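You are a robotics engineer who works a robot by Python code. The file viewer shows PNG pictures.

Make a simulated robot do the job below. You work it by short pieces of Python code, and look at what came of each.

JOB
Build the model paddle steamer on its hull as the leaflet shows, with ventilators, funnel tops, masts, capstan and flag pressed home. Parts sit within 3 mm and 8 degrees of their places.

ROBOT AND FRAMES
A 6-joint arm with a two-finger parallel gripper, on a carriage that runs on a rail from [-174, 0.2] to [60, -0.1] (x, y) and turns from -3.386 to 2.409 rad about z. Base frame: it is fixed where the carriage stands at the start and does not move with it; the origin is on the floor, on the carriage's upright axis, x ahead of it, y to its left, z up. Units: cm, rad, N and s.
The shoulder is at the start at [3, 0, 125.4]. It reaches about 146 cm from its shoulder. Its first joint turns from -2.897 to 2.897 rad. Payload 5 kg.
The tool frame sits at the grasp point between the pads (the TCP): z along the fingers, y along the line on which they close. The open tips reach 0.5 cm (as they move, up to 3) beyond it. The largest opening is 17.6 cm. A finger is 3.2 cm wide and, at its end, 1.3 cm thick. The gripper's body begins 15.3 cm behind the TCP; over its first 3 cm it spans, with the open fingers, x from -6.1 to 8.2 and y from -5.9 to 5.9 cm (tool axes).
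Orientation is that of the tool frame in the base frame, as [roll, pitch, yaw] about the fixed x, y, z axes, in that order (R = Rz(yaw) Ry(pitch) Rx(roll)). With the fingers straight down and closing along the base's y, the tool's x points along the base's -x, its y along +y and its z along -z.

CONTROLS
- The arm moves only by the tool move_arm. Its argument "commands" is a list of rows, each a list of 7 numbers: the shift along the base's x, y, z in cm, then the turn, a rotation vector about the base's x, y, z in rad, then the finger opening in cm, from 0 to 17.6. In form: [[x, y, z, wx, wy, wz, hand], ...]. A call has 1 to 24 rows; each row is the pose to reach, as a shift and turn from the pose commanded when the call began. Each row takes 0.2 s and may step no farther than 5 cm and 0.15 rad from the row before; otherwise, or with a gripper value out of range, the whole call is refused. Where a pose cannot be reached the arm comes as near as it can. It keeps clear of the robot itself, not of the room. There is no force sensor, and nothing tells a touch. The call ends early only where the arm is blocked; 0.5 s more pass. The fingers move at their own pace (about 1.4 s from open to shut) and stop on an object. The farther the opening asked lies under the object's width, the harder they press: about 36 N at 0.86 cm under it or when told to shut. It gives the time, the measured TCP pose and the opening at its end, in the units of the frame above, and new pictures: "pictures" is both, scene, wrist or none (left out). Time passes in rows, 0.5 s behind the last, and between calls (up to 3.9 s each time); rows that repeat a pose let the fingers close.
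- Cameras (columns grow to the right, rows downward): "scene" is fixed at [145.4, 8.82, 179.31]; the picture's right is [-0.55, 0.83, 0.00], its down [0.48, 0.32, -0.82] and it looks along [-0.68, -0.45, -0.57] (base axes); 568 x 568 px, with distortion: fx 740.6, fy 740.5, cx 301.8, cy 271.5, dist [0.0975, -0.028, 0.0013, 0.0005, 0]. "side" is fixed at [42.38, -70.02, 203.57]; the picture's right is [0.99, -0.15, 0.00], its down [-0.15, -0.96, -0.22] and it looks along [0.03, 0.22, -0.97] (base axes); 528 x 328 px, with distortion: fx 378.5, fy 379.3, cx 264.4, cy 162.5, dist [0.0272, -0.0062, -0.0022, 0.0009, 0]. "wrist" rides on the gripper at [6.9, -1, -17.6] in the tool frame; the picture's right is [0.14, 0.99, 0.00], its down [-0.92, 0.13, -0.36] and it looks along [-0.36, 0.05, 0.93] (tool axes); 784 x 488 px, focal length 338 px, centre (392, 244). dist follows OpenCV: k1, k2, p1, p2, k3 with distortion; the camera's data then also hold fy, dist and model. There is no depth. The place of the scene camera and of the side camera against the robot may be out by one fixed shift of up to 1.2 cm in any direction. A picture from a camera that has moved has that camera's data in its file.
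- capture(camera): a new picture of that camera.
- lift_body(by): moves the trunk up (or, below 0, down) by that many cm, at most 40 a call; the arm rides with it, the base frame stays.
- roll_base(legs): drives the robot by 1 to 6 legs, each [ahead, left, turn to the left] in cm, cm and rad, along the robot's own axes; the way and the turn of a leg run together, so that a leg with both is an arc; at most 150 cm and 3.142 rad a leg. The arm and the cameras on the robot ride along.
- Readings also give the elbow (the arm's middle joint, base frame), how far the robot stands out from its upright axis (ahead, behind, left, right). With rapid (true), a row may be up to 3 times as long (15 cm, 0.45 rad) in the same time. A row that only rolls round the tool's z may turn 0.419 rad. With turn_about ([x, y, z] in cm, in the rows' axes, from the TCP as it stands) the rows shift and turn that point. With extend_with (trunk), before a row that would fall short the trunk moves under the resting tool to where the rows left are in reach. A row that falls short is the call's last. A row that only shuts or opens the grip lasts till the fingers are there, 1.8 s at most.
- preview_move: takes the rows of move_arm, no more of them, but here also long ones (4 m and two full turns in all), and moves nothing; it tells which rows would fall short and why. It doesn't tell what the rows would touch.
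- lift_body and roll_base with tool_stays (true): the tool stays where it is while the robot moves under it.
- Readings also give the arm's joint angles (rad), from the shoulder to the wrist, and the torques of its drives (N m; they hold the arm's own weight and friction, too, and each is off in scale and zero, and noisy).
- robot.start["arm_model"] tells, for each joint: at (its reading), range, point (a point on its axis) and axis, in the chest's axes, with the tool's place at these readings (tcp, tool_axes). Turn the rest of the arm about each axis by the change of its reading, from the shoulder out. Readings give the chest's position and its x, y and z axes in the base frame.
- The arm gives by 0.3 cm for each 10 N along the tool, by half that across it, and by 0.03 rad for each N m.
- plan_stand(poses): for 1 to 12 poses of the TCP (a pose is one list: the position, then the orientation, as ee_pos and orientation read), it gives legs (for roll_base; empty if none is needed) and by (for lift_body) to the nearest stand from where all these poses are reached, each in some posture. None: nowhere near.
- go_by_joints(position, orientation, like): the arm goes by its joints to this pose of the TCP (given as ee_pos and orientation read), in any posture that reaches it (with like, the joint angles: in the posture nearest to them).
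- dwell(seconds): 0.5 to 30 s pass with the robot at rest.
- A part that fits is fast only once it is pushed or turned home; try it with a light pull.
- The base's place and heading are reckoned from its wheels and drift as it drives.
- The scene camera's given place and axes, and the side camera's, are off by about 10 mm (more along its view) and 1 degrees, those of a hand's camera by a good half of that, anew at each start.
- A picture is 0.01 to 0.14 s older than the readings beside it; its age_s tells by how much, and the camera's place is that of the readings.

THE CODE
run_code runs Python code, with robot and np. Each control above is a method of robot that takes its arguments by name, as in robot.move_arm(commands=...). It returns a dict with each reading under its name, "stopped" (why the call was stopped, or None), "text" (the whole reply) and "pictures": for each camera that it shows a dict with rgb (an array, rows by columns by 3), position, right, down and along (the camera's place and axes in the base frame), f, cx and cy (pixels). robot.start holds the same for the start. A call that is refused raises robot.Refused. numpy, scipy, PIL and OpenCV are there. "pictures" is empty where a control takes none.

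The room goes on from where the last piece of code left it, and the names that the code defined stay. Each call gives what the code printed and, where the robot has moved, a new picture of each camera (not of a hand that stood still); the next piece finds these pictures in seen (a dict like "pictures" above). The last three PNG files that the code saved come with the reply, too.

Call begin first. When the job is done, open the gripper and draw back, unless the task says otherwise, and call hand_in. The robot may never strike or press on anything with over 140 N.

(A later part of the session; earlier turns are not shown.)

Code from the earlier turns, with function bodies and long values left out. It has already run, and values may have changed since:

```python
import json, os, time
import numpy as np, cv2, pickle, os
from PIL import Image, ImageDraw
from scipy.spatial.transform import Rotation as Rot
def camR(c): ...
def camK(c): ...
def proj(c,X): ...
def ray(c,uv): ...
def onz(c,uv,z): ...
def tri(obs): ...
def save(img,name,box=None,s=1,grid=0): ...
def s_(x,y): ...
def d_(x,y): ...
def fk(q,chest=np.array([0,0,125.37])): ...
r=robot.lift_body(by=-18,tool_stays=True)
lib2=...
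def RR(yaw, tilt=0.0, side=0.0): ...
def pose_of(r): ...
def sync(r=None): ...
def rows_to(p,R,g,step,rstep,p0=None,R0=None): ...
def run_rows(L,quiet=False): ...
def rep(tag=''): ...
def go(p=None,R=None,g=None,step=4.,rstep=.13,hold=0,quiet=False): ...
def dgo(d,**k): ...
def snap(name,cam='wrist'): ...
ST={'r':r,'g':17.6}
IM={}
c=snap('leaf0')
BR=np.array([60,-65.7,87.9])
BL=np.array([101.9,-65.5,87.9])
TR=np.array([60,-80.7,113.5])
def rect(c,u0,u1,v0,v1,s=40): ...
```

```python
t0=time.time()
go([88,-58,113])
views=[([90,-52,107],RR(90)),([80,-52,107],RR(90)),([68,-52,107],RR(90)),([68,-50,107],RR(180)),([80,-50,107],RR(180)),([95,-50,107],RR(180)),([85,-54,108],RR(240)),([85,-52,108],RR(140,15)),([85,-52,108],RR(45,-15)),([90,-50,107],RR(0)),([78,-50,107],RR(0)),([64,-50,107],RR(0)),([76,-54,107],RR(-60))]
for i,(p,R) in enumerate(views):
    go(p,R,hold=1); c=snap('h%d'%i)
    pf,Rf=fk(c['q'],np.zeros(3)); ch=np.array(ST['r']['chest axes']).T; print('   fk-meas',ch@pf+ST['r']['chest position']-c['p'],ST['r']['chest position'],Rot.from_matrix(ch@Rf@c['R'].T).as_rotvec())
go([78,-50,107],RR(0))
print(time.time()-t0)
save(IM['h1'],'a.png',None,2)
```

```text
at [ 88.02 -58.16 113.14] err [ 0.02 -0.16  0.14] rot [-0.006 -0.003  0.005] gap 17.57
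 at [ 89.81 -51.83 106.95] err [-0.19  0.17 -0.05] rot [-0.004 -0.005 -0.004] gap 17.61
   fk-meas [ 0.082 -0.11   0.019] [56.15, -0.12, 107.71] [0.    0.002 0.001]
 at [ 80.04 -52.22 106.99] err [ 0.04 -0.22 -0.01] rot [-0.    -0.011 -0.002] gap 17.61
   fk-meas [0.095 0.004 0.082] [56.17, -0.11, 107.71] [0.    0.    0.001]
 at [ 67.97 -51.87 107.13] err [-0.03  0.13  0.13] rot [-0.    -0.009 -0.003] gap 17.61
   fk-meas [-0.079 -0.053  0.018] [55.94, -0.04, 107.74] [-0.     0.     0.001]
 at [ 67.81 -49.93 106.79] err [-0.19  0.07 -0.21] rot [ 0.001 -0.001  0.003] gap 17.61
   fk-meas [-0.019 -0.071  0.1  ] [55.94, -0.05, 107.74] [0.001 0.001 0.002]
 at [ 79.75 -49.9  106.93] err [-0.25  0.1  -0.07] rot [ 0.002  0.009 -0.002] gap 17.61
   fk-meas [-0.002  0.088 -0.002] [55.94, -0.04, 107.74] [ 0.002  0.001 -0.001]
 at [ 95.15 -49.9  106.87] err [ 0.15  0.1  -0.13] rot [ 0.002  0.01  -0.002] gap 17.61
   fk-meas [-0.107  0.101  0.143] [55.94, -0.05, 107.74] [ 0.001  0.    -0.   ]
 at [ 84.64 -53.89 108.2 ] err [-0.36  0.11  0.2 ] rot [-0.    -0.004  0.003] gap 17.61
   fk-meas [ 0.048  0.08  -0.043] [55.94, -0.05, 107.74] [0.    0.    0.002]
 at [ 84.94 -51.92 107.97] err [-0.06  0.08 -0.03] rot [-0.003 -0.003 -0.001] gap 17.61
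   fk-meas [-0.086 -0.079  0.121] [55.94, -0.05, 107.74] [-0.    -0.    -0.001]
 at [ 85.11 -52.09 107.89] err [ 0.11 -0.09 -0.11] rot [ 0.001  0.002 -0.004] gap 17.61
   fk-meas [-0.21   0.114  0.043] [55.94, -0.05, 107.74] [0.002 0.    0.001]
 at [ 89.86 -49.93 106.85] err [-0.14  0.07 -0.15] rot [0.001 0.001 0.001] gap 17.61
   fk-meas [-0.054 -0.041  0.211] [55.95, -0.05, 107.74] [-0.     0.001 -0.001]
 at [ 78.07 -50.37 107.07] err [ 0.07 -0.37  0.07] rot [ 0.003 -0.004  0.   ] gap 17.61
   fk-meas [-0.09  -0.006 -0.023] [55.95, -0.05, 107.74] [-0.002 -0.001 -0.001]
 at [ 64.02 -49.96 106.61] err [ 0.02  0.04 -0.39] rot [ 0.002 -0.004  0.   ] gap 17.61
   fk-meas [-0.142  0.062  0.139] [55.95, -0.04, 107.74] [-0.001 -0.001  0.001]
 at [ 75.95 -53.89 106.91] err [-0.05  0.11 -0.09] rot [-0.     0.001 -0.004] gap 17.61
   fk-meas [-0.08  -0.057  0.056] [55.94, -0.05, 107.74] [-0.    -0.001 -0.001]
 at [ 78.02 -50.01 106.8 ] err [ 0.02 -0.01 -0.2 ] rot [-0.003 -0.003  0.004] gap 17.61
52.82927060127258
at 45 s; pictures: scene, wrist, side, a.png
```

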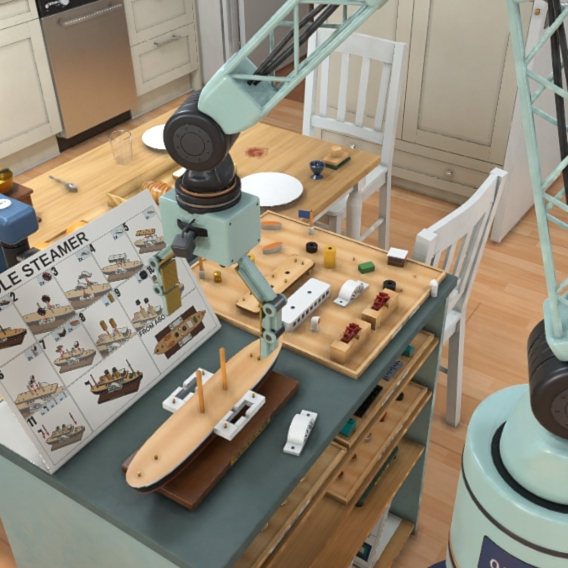

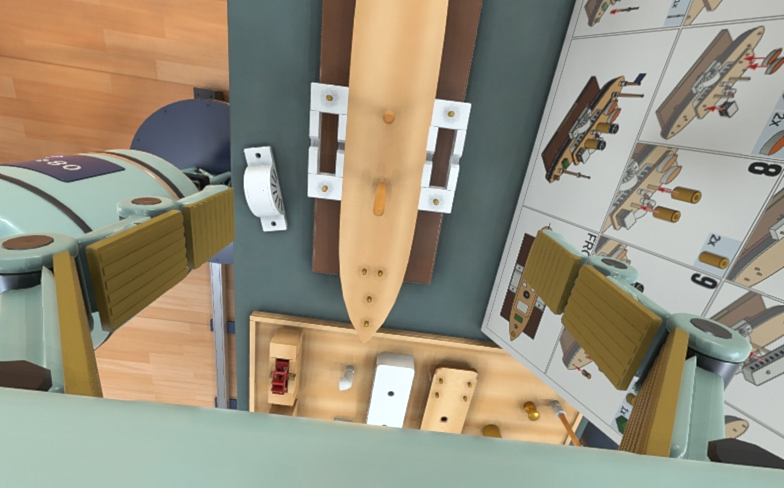

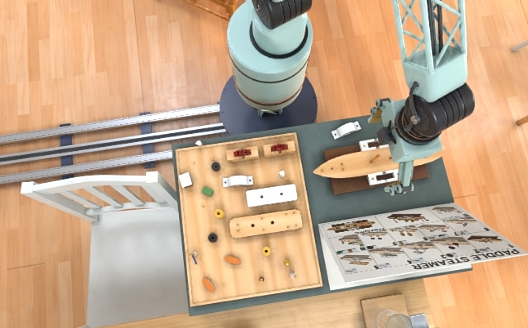

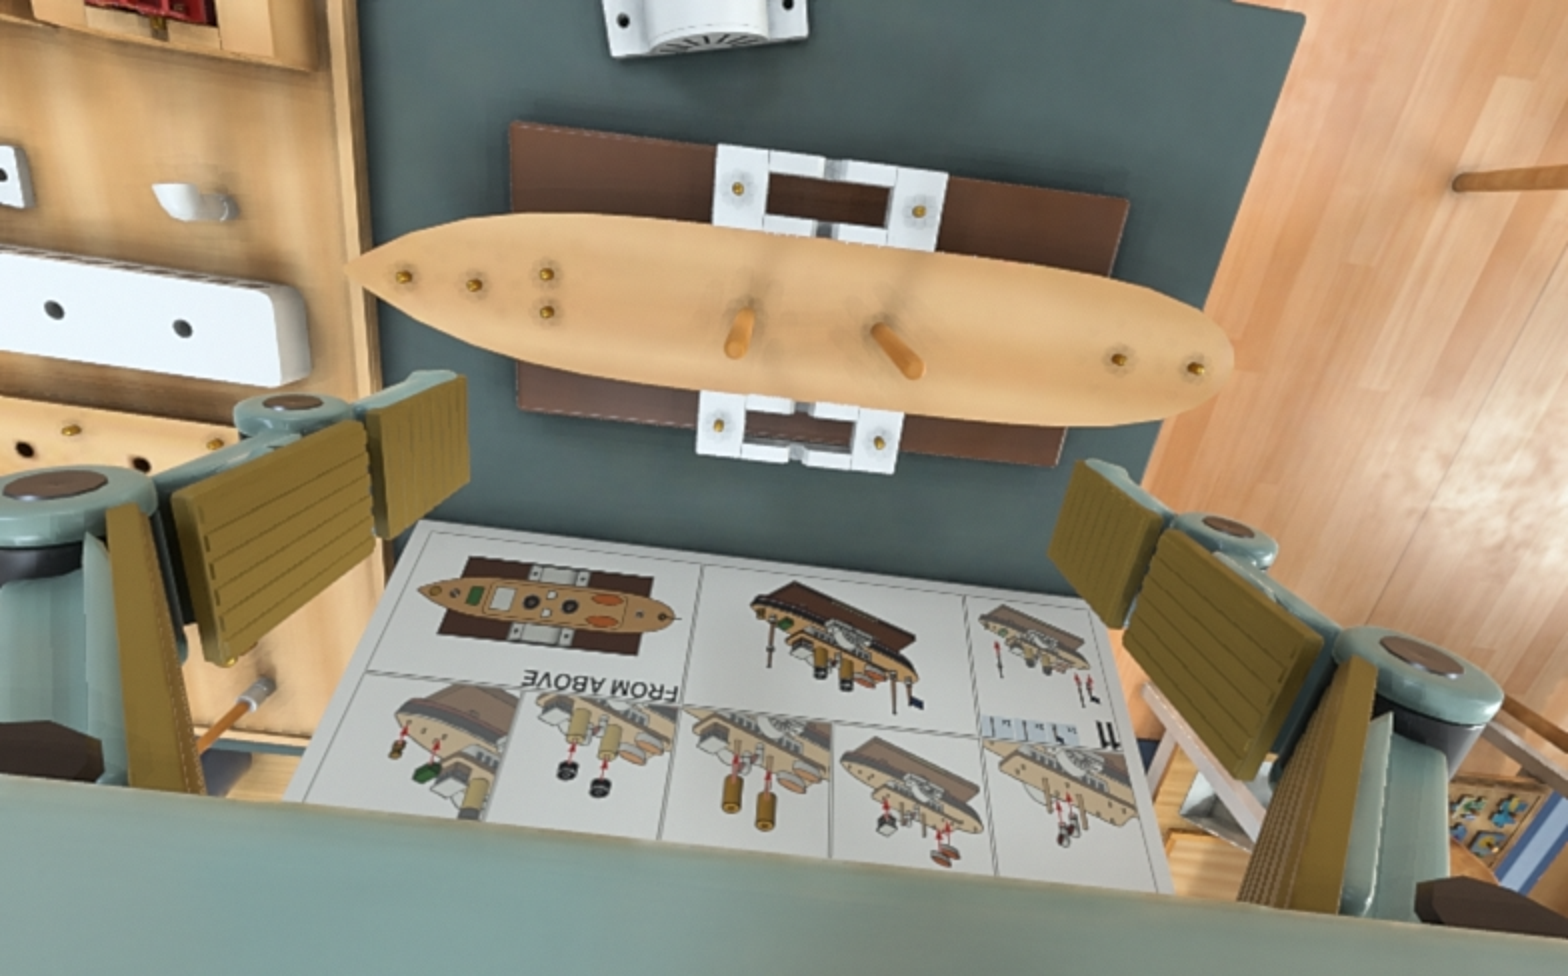

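```python
views=[([50,-52,106],RR(0)),([36,-52,106],RR(0)),([30,-66,106],RR(0)),([46,-68,106],RR(0)),([46,-70,106],RR(90)),([30,-70,106],RR(90)),([28,-50,106],RR(90)),([46,-50,106],RR(90)),([48,-48,106],RR(180)),([32,-46,106],RR(180)),([32,-68,106],RR(180)),([47,-68,106],RR(180))]
for i,(p,R) in enumerate(views):
    go(p,R,hold=1,quiet=True); c=snap('t%d'%i)
for k in list(IM)[4:20]:
    c=IM[k]; pf,Rf=fk(c['q'],np.zeros(3)); ch=np.array(ST['r']['chest axes']).T; pf=ch@pf+ST['r']['chest position']; Rf=ch@Rf
    print(k,c['R'].T@(c['position']-c['p']),Rot.from_matrix(c['R'].T@camR(c).T).as_rotvec(),'|',Rf.T@(c['position']-pf),Rot.from_matrix(Rf.T@camR(c).T).as_rotvec())
save(IM['t5'],'a.png',(150,0,650,400),2.4)
save(IM['t7'],'b.png',(100,0,650,400),2.4)
```

```text
h0 [  6.726  -1.156 -17.473] [-0.302 -0.266  1.415] | [  6.768  -1.05  -17.412] [-0.304 -0.265  1.416]
h1 [  7.038  -1.085 -17.692] [-0.304 -0.267  1.414] | [  6.984  -0.928 -17.573] [-0.304 -0.267  1.415]
h2 [  6.917  -1.069 -17.45 ] [-0.305 -0.266  1.417] | [  6.979  -0.966 -17.443] [-0.305 -0.266  1.417]
h3 [  6.955  -0.991 -17.698] [-0.305 -0.263  1.414] | [  6.95   -0.894 -17.59 ] [-0.306 -0.265  1.416]
h4 [  6.887  -0.933 -17.54 ] [-0.304 -0.266  1.415] | [  6.886  -0.977 -17.543] [-0.303 -0.268  1.414]
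h5 [  6.975  -0.973 -17.673] [-0.306 -0.266  1.416] | [  6.869  -1.058 -17.526] [-0.305 -0.267  1.416]
h6 [  6.948  -1.009 -17.51 ] [-0.303 -0.266  1.414] | [  7.031  -1.006 -17.551] [-0.303 -0.267  1.416]
h7 [  6.925  -1.091 -17.63 ] [-0.306 -0.264  1.415] | [  6.923  -0.978 -17.507] [-0.306 -0.263  1.414]
h8 [  6.786  -1.193 -17.613] [-0.301 -0.266  1.416] | [  6.874  -0.98  -17.542] [-0.303 -0.266  1.416]
h9 [  6.893  -0.954 -17.596] [-0.305 -0.268  1.415] | [  6.951  -0.995 -17.389] [-0.304 -0.267  1.415]
h10 [  6.87   -0.975 -17.54 ] [-0.306 -0.265  1.415] | [  7.005  -0.948 -17.555] [-0.305 -0.267  1.413]
h11 [  6.871  -1.048 -17.621] [-0.304 -0.264  1.414] | [  7.051  -0.976 -17.482] [-0.304 -0.266  1.415]
h12 [  6.984  -0.878 -17.651] [-0.305 -0.265  1.414] | [  6.989  -0.998 -17.588] [-0.305 -0.265  1.413]
t0 [  6.695  -1.035 -17.584] [-0.305 -0.266  1.415] | [  6.808  -1.079 -17.39 ] [-0.304 -0.266  1.417]
t1 [  6.823  -0.923 -17.443] [-0.308 -0.268  1.414] | [  6.907  -0.969 -17.442] [-0.305 -0.266  1.414]
t2 [  6.897  -1.134 -17.538] [-0.305 -0.262  1.414] | [  7.071  -1.053 -17.532] [-0.305 -0.264  1.413]
at 67 s; pictures: scene, wrist, side, a.png, b.png
```

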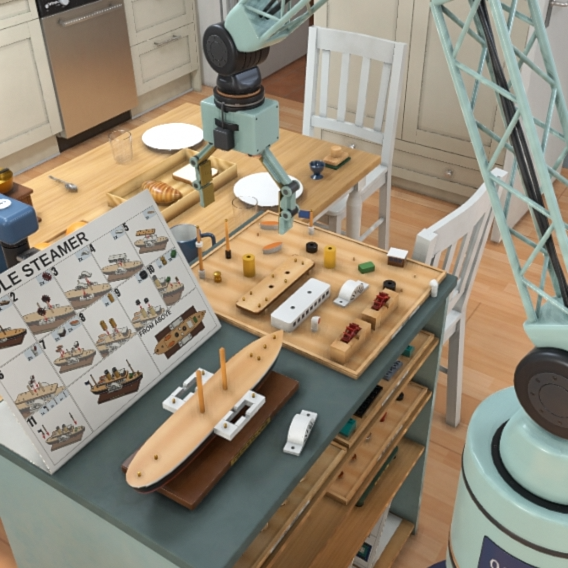

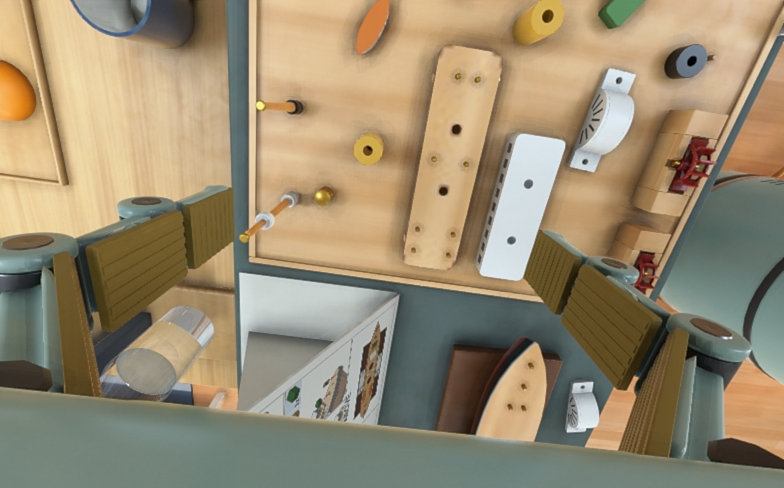

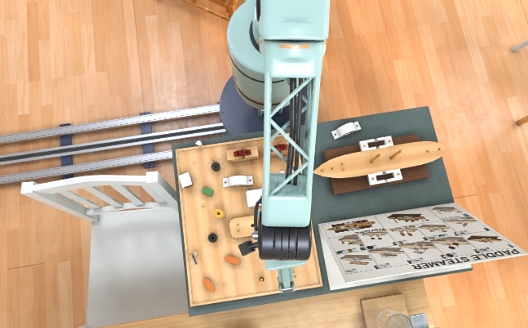

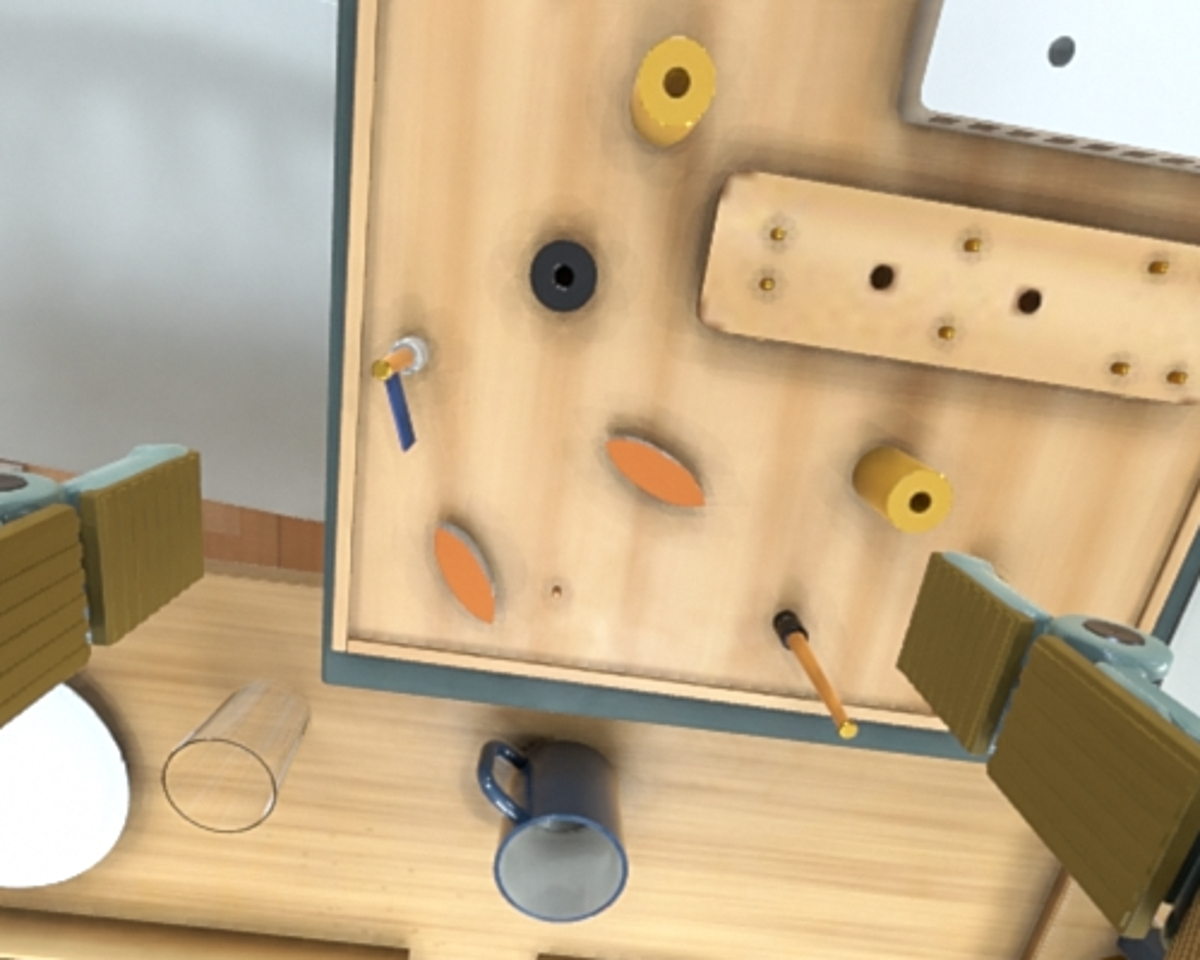

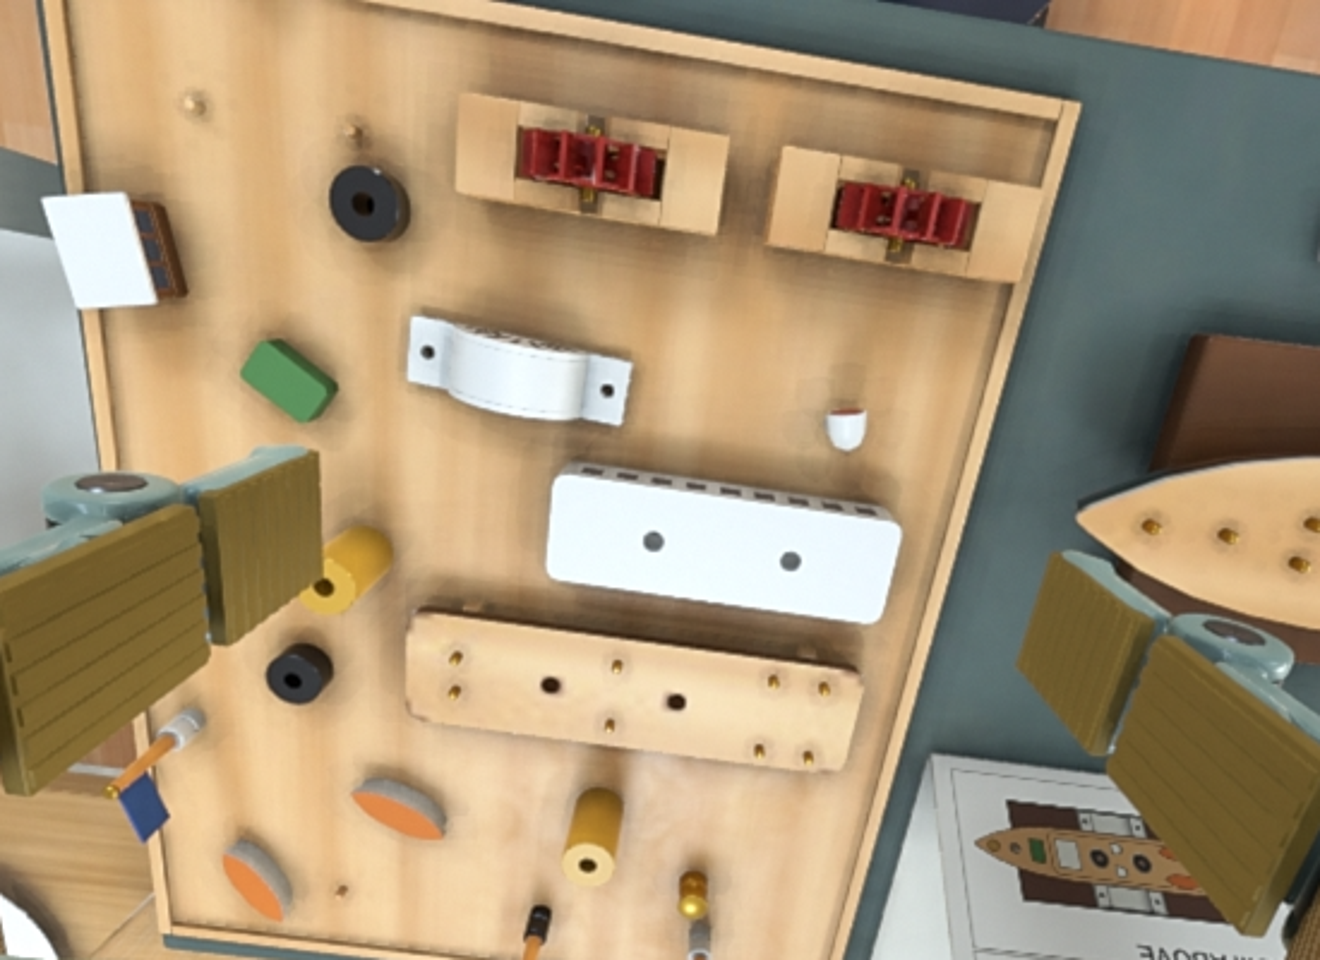

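```python
lib3 = r'''
CH_P=np.array([55.95,-0.045,107.74]); CH_R=Rot.from_euler('z',0.0094).as_matrix()
T0=np.array([6.9,-1.0,-17.57]); RC0=Rot.from_rotvec([-0.3047,-0.2658,1.4148]).as_matrix()
def fkb(q):
    pf,Rf=fk(q,np.zeros(3)); return CH_R@pf+CH_P,CH_R@Rf
def orth(M):
    u,s,vt=np.linalg.svd(M); return u@vt
def three(c):
    R2=orth(camR(c).T)@RC0.T; p2=c['position']-R2@T0
    p3,R3=fkb(c['q'])
    return [(c['p'],c['R']),(p2,R2),(p3,R3)]
'''
exec(lib3)
keys=[k for k in IM if k[0] in 'ht']
A=np.array([[np.r_[p,Rot.from_matrix(R@IM[k]['cR'].T).as_rotvec()*100]-np.r_[IM[k]['cp'],0,0,0] for p,R in three(IM[k])] for k in keys])
for i,j in [(0,1),(0,2),(1,2)]: print(i,j,(A[:,i]-A[:,j]).mean(0),(A[:,i]-A[:,j]).std(0))
print('vs cmd',A.mean(1).mean(0),A.mean(1).std(0))
st=np.array([IM[k]['rgb'].astype(float).mean(2) for k in keys])
mask=np.full((488,784),255,np.uint8)
cv2.fillPoly(mask,[np.array([(0,225),(110,192),(238,180),(240,245),(190,285),(105,340),(110,392),(615,443),(615,395),(520,282),(535,222),(645,258),(755,330),(784,430),(784,488),(0,488)])],0)
sift=cv2.SIFT_create(contrastThreshold=0.015)
def topview(c,f=420,n=1100):
    Rv=np.array([[1,0,0],[0,-1,0],[0,0,-1.]]);Kv=np.array([[f,0,n/2],[0,f,n/2],[0,0,1]])
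    H=Kv@Rv@camR(c).T@np.linalg.inv(camK(c))
    return H
F={}
for k in keys:
    c=IM[k];H=topview(c)
    g=cv2.warpPerspective(cv2.cvtColor(c['rgb'],cv2.COLOR_RGB2GRAY),H,(1100,1100),flags=cv2.INTER_CUBIC,borderMode=cv2.BORDER_REPLICATE)
    m=cv2.erode(cv2.warpPerspective(mask,H,(1100,1100),flags=cv2.INTER_NEAREST),np.ones((15,15)))
    kp=sift.detect(g,m); kp=list({(round(p.pt[0],1),round(p.pt[1],1)):p for p in kp if p.size<14}.values())
    for p in kp: p.angle=0
    kp,de=sift.compute(g,kp)
    uv=cv2.perspectiveTransform(np.array([p.pt for p in kp]).reshape(-1,1,2)-0.25,np.linalg.inv(H)).reshape(-1,2)
    F[k]=(uv,de)
print({k:len(F[k][0]) for k in keys})
```

```text
0 1 [ 0.075 -0.009 -0.016 -0.017 -0.035 -0.028] [0.072 0.079 0.084 0.124 0.136 0.14 ]
0 2 [ 0.093 -0.008 -0.064  0.015 -0.029 -0.005] [0.058 0.066 0.07  0.112 0.12  0.13 ]
1 2 [ 0.018  0.001 -0.048  0.033  0.006  0.023] [0.061 0.075 0.071 0.12  0.099 0.147]
vs cmd [-0.111  0.045 -0.066  0.013 -0.157 -0.036] [0.133 0.167 0.141 0.349 0.557 0.233]
{'h0': 2069, 'h1': 2219, 'h2': 1949, 'h3': 1432, 'h4': 1426, 'h5': 1119, 'h6': 1135, 'h7': 1806, 'h8': 1445, 'h9': 1831, 'h10': 1754, 'h11': 1618, 'h12': 1220, 't0': 1210, 't1': 1021, 't2': 903, 't3': 1125, 't4': 1242, 't5': 769, 't6': 994, 't7': 1299, 't8': 1191, 't9': 1110, 't10': 1024, 't11': 1287}
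at 67 s; pictures: none, as the robot has not moved
```

```python
lib3+= r'''
def fused(c):
    T=three(c); p=np.mean([t[0] for t in T],0); R=orth(np.mean([t[1] for t in T],0)); return p,R
'''
exec(lib3)
import itertools
from scipy.sparse import lil_matrix
def rays(c,uv):
    d=np.c_[(uv[:,0]-c['cx'])/c['f'],(uv[:,1]-c['cy'])/c['f'],np.ones(len(uv))]@camR(c); return d/np.linalg.norm(d,axis=1)[:,None]
def build_tracks(cams,tol,ratio=0.75):
    par={}
    def find(a):
        while par.setdefault(a,a)!=a: a=par[a]
        return a
    bf=cv2.BFMatcher()
    for a,b in itertools.combinations(keys,2):
        ms=bf.knnMatch(F[a][1],F[b][1],k=2); ms=[m for m,n in ms if m.distance<ratio*n.distance and m.distance<260]
        if len(ms)<5: continue
        ia=np.array([m.queryIdx for m in ms]);ib=np.array([m.trainIdx for m in ms])
        da=rays(cams[a],F[a][0][ia]);db=rays(cams[b],F[b][0][ib]);w=cams[b]['position']-cams[a]['position']
        n=np.cross(da,db);nn=np.linalg.norm(n,axis=1)+1e-9;dist=np.abs(n@w)/nn
        ta=np.einsum('ij,ij->i',np.cross(w,db),n)/nn**2; X=cams[a]['position']+da*ta[:,None]
        ok=(dist<tol)&(X[:,2]>85)&(X[:,2]<115)&(ta>15)&(ta<70)
        for i,j in zip(ia[ok],ib[ok]): par[find((a,i))]=find((b,j))
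    G={}
    for x in list(par): G.setdefault(find(x),[]).append(x)
    TR_=[]
    for g in G.values():
        if len(g)>=3 and len({k for k,i in g})==len(g):
            X,e=tri([(cams[k],F[k][0][i]) for k,i in g])
            if max(e)<tol: TR_.append((X,[(k,F[k][0][i]) for k,i in g]))
    return TR_
tracks=build_tracks(IM,1.3); print(len(tracks),sum(len(t[1]) for t in tracks))
def BA(tracks,keys,sp=0.05,sr=0.001,fit_f=True,nfev=40):
    ki={k:i for i,k in enumerate(keys)};nk=len(keys)
    ci=np.array([ki[k] for X,o in tracks for k,u in o]);pi=np.array([j for j,(X,o) in enumerate(tracks) for _ in o]);UV=np.array([u for X,o in tracks for k,u in o])
    Ps=np.array([fused(IM[k])[0] for k in keys]);Rs=np.array([fused(IM[k])[1] for k in keys])
    x0=np.r_[np.zeros(10),np.zeros(6*nk),np.array([X for X,o in tracks]).ravel()]
    def unpack(x):
        t=T0+x[:3];Rc=RC0@Rot.from_rotvec(x[3:6]*.01).as_matrix();d=x[10:10+6*nk].reshape(nk,6)
        Rt=Rot.from_rotvec(d[:,3:]*.01).as_matrix()@Rs
        return Ps+d[:,:3]+Rt@t,Rt@Rc,d,x[10+6*nk:].reshape(-1,3)
    def res(x,raw=False):
        C,Rw,d,X=unpack(x);Y=np.einsum('nji,nj->ni',Rw[ci],X[pi]-C[ci]);n=Y[:,:2]/Y[:,2:]
        n=n*(1+x[9]*.01*(n**2).sum(1))[:,None]
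        e=n*(338.1+x[6])+[392+x[7],244+x[8]]-UV
        if raw: return e
        m=np.linalg.norm(e,axis=1)[:,None]/.35+1e-9; e=e/.35*np.sqrt(np.log1p(m**2/2)*2)/m
        return np.r_[e.ravel(),(d/np.r_[[sp]*3,[sr*100]*3]).ravel(),x[6:10]/(np.array([5,5,5,5]) if fit_f else 1e-3)]
    J=lil_matrix((2*len(ci)+6*nk+4,len(x0)),dtype=int);ar=np.arange(len(ci))
    for a in (0,1):
        for j in range(10): J[2*ar+a,j]=1
        for j in range(6): J[2*ar+a,10+6*ci+j]=1
        for j in range(3): J[2*ar+a,10+6*nk+3*pi+j]=1
    for j in range(6*nk): J[2*len(ci)+j,10+j]=1
    for j in range(4): J[2*len(ci)+6*nk+j,6+j]=1
    from scipy.optimize._numdiff import approx_derivative,group_columns
    import scipy.sparse as sp_, scipy.sparse.linalg as sl
    J=J.tocsr();grp=group_columns(J);x=x0.copy();lam=1e-3;r=res(x)
    for it in range(nfev):
        Jm=approx_derivative(res,x,method='2-point',abs_step=1e-5,sparsity=(J,grp),f0=r);H=(Jm.T@Jm).tocsc()
        for _ in range(8):
            dx=-sl.spsolve((H+lam*sp_.diags(H.diagonal()*1e-3+1e-6)).tocsc(),Jm.T@r,permc_spec='MMD_AT_PLUS_A');r2=res(x+dx)
            if r2@r2<r@r: break
            lam*=10
        gain=r@r-r2@r2
        if gain>0: x=x+dx;r=r2;lam/=5
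        if gain<0.05: break
    e=res(x,True);C,Rw,d,X=unpack(x)
    print('it',it,'cost',r@r,'med px',np.median(np.linalg.norm(e,axis=1)),'x',x[:10],'pose std',d.std(0))
    return x,C,Rw,d,X,e,pi
t0=time.time()
out=BA(tracks,keys); print(time.time()-t0); print(out[3])
```

```text
1475 6933
it 39 cost 7942.638864986085 med px 0.18696009648142778 x [-0.115  0.484 -0.76  -0.274 -0.259 -0.154 -0.069 -0.469 -0.417 -0.037] pose std [0.028 0.032 0.033 0.045 0.075 0.052]
57.91360092163086
[[ 0.037  0.008  0.049 -0.043 -0.014  0.109]
 [ 0.005 -0.017 -0.062  0.05  -0.096 -0.052]
 [ 0.016  0.014  0.004 -0.064 -0.047  0.035]
 [ 0.027  0.003 -0.021  0.007  0.035 -0.039]
 [ 0.029 -0.014  0.032 -0.008  0.004  0.04 ]
 [-0.031  0.047  0.063  0.007  0.046  0.04 ]
 [ 0.039  0.042 -0.036  0.112 -0.044 -0.031]
 [ 0.007  0.024 -0.035  0.022 -0.027 -0.038]
 [ 0.01  -0.014  0.051 -0.052 -0.081  0.022]
 [-0.008  0.02   0.036  0.03   0.085 -0.013]
 [ 0.011 -0.001 -0.057 -0.002  0.027  0.011]
 [-0.004 -0.042  0.008 -0.014 -0.121 -0.05 ]
 [-0.029 -0.049 -0.032 -0.014  0.079 -0.01 ]
 [ 0.049 -0.024  0.038 -0.005 -0.134 -0.103]
 [ 0.025  0.039 -0.     0.062 -0.006 -0.026]
 [-0.019  0.036 -0.005  0.04  -0.001  0.01 ]
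 [-0.03   0.048  0.031  0.051  0.119 -0.072]
 [-0.022  0.051 -0.023 -0.022 -0.013  0.039]
 [-0.009 -0.006 -0.031  0.036  0.019  0.026]
 [ 0.019 -0.047  0.007 -0.083 -0.083  0.127]
 [-0.053 -0.064  0.01  -0.033  0.174  0.005]
 [-0.037 -0.032  0.002 -0.06   0.066 -0.038]
 [ 0.008 -0.006 -0.017  0.019 -0.025 -0.041]
 [ 0.027  0.005 -0.001 -0.018  0.026 -0.022]
 [-0.05  -0.003 -0.002 -0.043  0.107  0.063]]
at 67 s; pictures: none, as the robot has not moved
```

```python
for k in ['leaf0','leaf1','leaf2','leaf3']:
    c=IM[k];H=topview(c,380)
    g=cv2.warpPerspective(cv2.cvtColor(c['rgb'],cv2.COLOR_RGB2GRAY),H,(1100,1100),flags=cv2.INTER_CUBIC,borderMode=cv2.BORDER_REPLICATE)
    m=cv2.erode(cv2.warpPerspective(mask,H,(1100,1100),flags=cv2.INTER_NEAREST),np.ones((15,15)))
    kp=sift.detect(g,m); kp=list({(round(p.pt[0],1),round(p.pt[1],1)):p for p in kp if p.size<14}.values())
    for p in kp: p.angle=0
    kp,de=sift.compute(g,kp)
    F[k]=(cv2.perspectiveTransform(np.array([p.pt for p in kp]).reshape(-1,1,2)-0.25,np.linalg.inv(H)).reshape(-1,2),de)
keys=keys+['leaf1','leaf2','leaf3']
HE={'t':T0+out[0][:3],'R':RC0@Rot.from_rotvec(out[0][3:6]*.01).as_matrix()}
lib3+=r'''
def mkcam(p,R,rgb=None):
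    Rw=R@HE['R']; return dict(position=p+R@HE['t'],right=Rw[:,0],down=Rw[:,1],along=Rw[:,2],f=338.1,cx=391.5,cy=243.5,rgb=rgb,p=p,R=R)
def cal(c):
    p,R=fused(c); d=mkcam(p,R,c['rgb']); d['gap']=c['gap']; return d
'''
exec(lib3)
CM={k:cal(IM[k]) for k in keys}
tracks=build_tracks(CM,0.25,0.8); print(len(tracks),sum(len(t[1]) for t in tracks))
tr2=[(X,[(k,u+.5) for k,u in o]) for X,o in tracks if len(o)>=4]
out=BA(tr2,keys,sp=0.035,sr=0.0007,fit_f=False,nfev=25); print(out[3][-3:])
HE={'t':T0+out[0][:3],'R':RC0@Rot.from_rotvec(out[0][3:6]*.01).as_matrix()};print(HE)
for i,k in enumerate(keys):
    p,R=fused(IM[k]);d=out[3][i];CM[k]=mkcam(p+d[:3],Rot.from_rotvec(d[3:]*.01).as_matrix()@R,IM[k]['rgb'])
def ortho(c,x0,x1,y0,y1,z,s=40):
    U,V=np.meshgrid(x0+np.arange(int(round((x1-x0)*s)))/s,y1-np.arange(int(round((y1-y0)*s)))/s)
    uv=proj(c,np.stack([U,V,np.full_like(U,z)],-1).reshape(-1,3)).reshape(*U.shape,2).astype(np.float32)
    return cv2.remap(c['rgb'],uv[...,0],uv[...,1],cv2.INTER_CUBIC)
X=out[4]
for nm,m in {'hull':(X[:,0]>60)&(np.abs(X[:,1]+50)<8),'tray':(X[:,0]<57)&(X[:,1]>-82)&(X[:,0]>21)&(X[:,1]<-38)}.items():
    h,b=np.histogram(X[m,2],np.arange(86,104,.2)); print(nm,[(round(x,1),int(n)) for x,n in zip(b,h) if n>2])
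```

```text
1751 9309
it 24 cost 7376.98025242006 med px 0.2054479900516672 x [-0.109  0.476 -0.836 -0.258 -0.241 -0.17  -0.     0.     0.    -0.   ] pose std [0.029 0.03  0.03  0.036 0.054 0.044]
[[-0.026 -0.009 -0.027 -0.007  0.05   0.04 ]
 [-0.025  0.015 -0.031 -0.003  0.045  0.008]
 [ 0.033 -0.014 -0.014 -0.004 -0.005  0.014]]
{'t': array([  6.791,  -0.524, -18.406]), 'R': array([[ 0.139, -0.922, -0.362],
       [ 0.99 ,  0.13 ,  0.048],
       [ 0.003, -0.365,  0.931]])}
hull [(np.float64(94.0), 5), (np.float64(94.2), 13), (np.float64(94.4), 31), (np.float64(94.6), 15)]
tray [(np.float64(88.6), 6), (np.float64(88.8), 8), (np.float64(89.0), 12), (np.float64(89.2), 8), (np.float64(89.4), 11), (np.float64(89.6), 5), (np.float64(90.2), 3), (np.float64(90.4), 13), (np.float64(90.6), 24), (np.float64(91.0), 3), (np.float64(91.4), 3), (np.float64(91.8), 15), (np.float64(92.0), 6)]
at 67 s; pictures: none, as the robot has not moved
```

```python
lib3+=r'''
def shot(name):
    c=snap(name); CM[name]=cal(c); return CM[name]
def crop(c,X,w,h=None,s=4,name=None,grid=0):
    u=proj(c,X)[0];h=h or w
    return save(c['rgb'],name,(u[0]-w/2,u[1]-h/2,u[0]+w/2,u[1]+h/2),s,grid)
def tile(ims,name,cols=None):
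    cols=cols or len(ims);w=max(i.width for i in ims);h=max(i.height for i in ims);rows=-(-len(ims)//cols)
    T=Image.new('RGB',(w*cols+4*(cols-1),h*rows+4*(rows-1)),(255,255,255))
    for i,m in enumerate(ims): T.paste(m,((i%cols)*(w+4),(i//cols)*(h+4)))
    T.save(name)
def ortho(c,x0,x1,y0,y1,z,s=40):
    U,V=np.meshgrid(x0+np.arange(int(round((x1-x0)*s)))/s,y1-np.arange(int(round((y1-y0)*s)))/s)
    uv=proj(c,np.stack([U,V,np.full_like(U,z)],-1).reshape(-1,3)).reshape(*U.shape,2).astype(np.float32)
    return cv2.remap(c['rgb'],uv[...,0],uv[...,1],cv2.INTER_CUBIC)
def upright(c,X,w=10,h=None,s=40):
    # virtual camera at c's place looking at X, world z up; s px per cm at X
    h=h or w;X=np.array(X,float);a=X-c['position'];D=np.linalg.norm(a);a/=D;r=np.cross(a,[0,0,1.]);r/=np.linalg.norm(r);d=np.cross(a,r)
    v=dict(position=c['position'],right=r,down=d,along=a,f=D*s,cx=w*s/2,cy=h*s/2)
    H=camK(v)@camR(v)@camR(c).T@np.linalg.inv(camK(c))
    v['rgb']=cv2.warpPerspective(c['rgb'],H,(int(w*s),int(h*s)),flags=cv2.INTER_CUBIC);return v
'''
exec(lib3)
go([52,-55,110],RR(150));go([80,-50,110],RR(180))
go([80,-50,99],RR(180),hold=1);shot('h13')
go([70,-50,99],RR(180),hold=1);shot('h14')
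go([96,-50,99],RR(180),hold=1);shot('h15')
go([96,-50,108])
go([80,-50,108],RR(90))
go([80,-46,106],RR(90,20),hold=1);shot('h16')
go([80,-40,99],RR(90,35),hold=1);shot('h17')
print(ST['r']['text'])
save(upright(CM['h17'],[80.7,-48,95],20,18,65),'a.png')
save(ortho(CM['h13'],72,90,-59,-41,94,60),'b.png')
```

```text
at [ 51.93 -54.84 110.14] err [-0.07  0.16  0.14] rot [-0.007  0.002 -0.002] gap 17.61
 at [ 79.86 -49.94 109.87] err [-0.14  0.06 -0.13] rot [-0.005  0.012 -0.002] gap 17.61
 at [ 79.63 -49.88  98.79] err [-0.37  0.12 -0.21] rot [-0.003 -0.     0.001] gap 17.61
 at [ 69.74 -49.53  98.91] err [-0.26  0.47 -0.09] rot [-0.002 -0.003 -0.001] gap 17.61
 at [ 95.83 -49.9   98.84] err [-0.17  0.1  -0.16] rot [-0.003  0.005 -0.001] gap 17.61
 at [ 96.1  -50.02 107.77] err [ 0.1  -0.02 -0.23] rot [-0.001 -0.002  0.002] gap 17.61
 at [ 79.92 -50.11 107.87] err [-0.08 -0.11 -0.13] rot [-0.002 -0.01  -0.001] gap 17.61
 at [ 79.99 -46.   105.85] err [-0.01  0.   -0.15] rot [-0.004 -0.001 -0.004] gap 17.61
 at [ 79.93 -43.72 103.12] err [-0.07 -3.72  4.12] rot [0.159 0.004 0.003] gap 17.61
t: 82.2
ee_pos: [79.93, -43.72, 103.12]
orientation: [-3.137, 0.452, 1.576]
finger_gap: 17.61
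joint angles: [0.956, 0.07, 0.0, 2.559, -1.089, 0.293, 1.641]
joint torques: [3.81, -20.65, -1.17, -14.37, -0.07, 0.31, -0.68]
elbow: [64.5, -7.61, 171.54]
out of reach, approached as far as the arm can: row 2 (row 2: joint 3 at its end (1 is at the shoulder); short by 2.5 cm and 0.07 rad)
joints allow a turn about the tool's z of: [1.396, -4.538]
trunk travel left (down, up): [-4.1, 30.9]
robot x, y, heading: [55.76, -0.07, 0.016]
stands out: [35.6, 253.2, 33.9, 45.6]
chest position: [56.09, -0.04, 107.44]
chest axes: [[1.0, 0.0094, 0.0], [-0.0094, 1.0, 0.0], [0.0, 0.0, 1.0]]
at 82 s; pictures: scene, wrist, side, a.png, b.png
```

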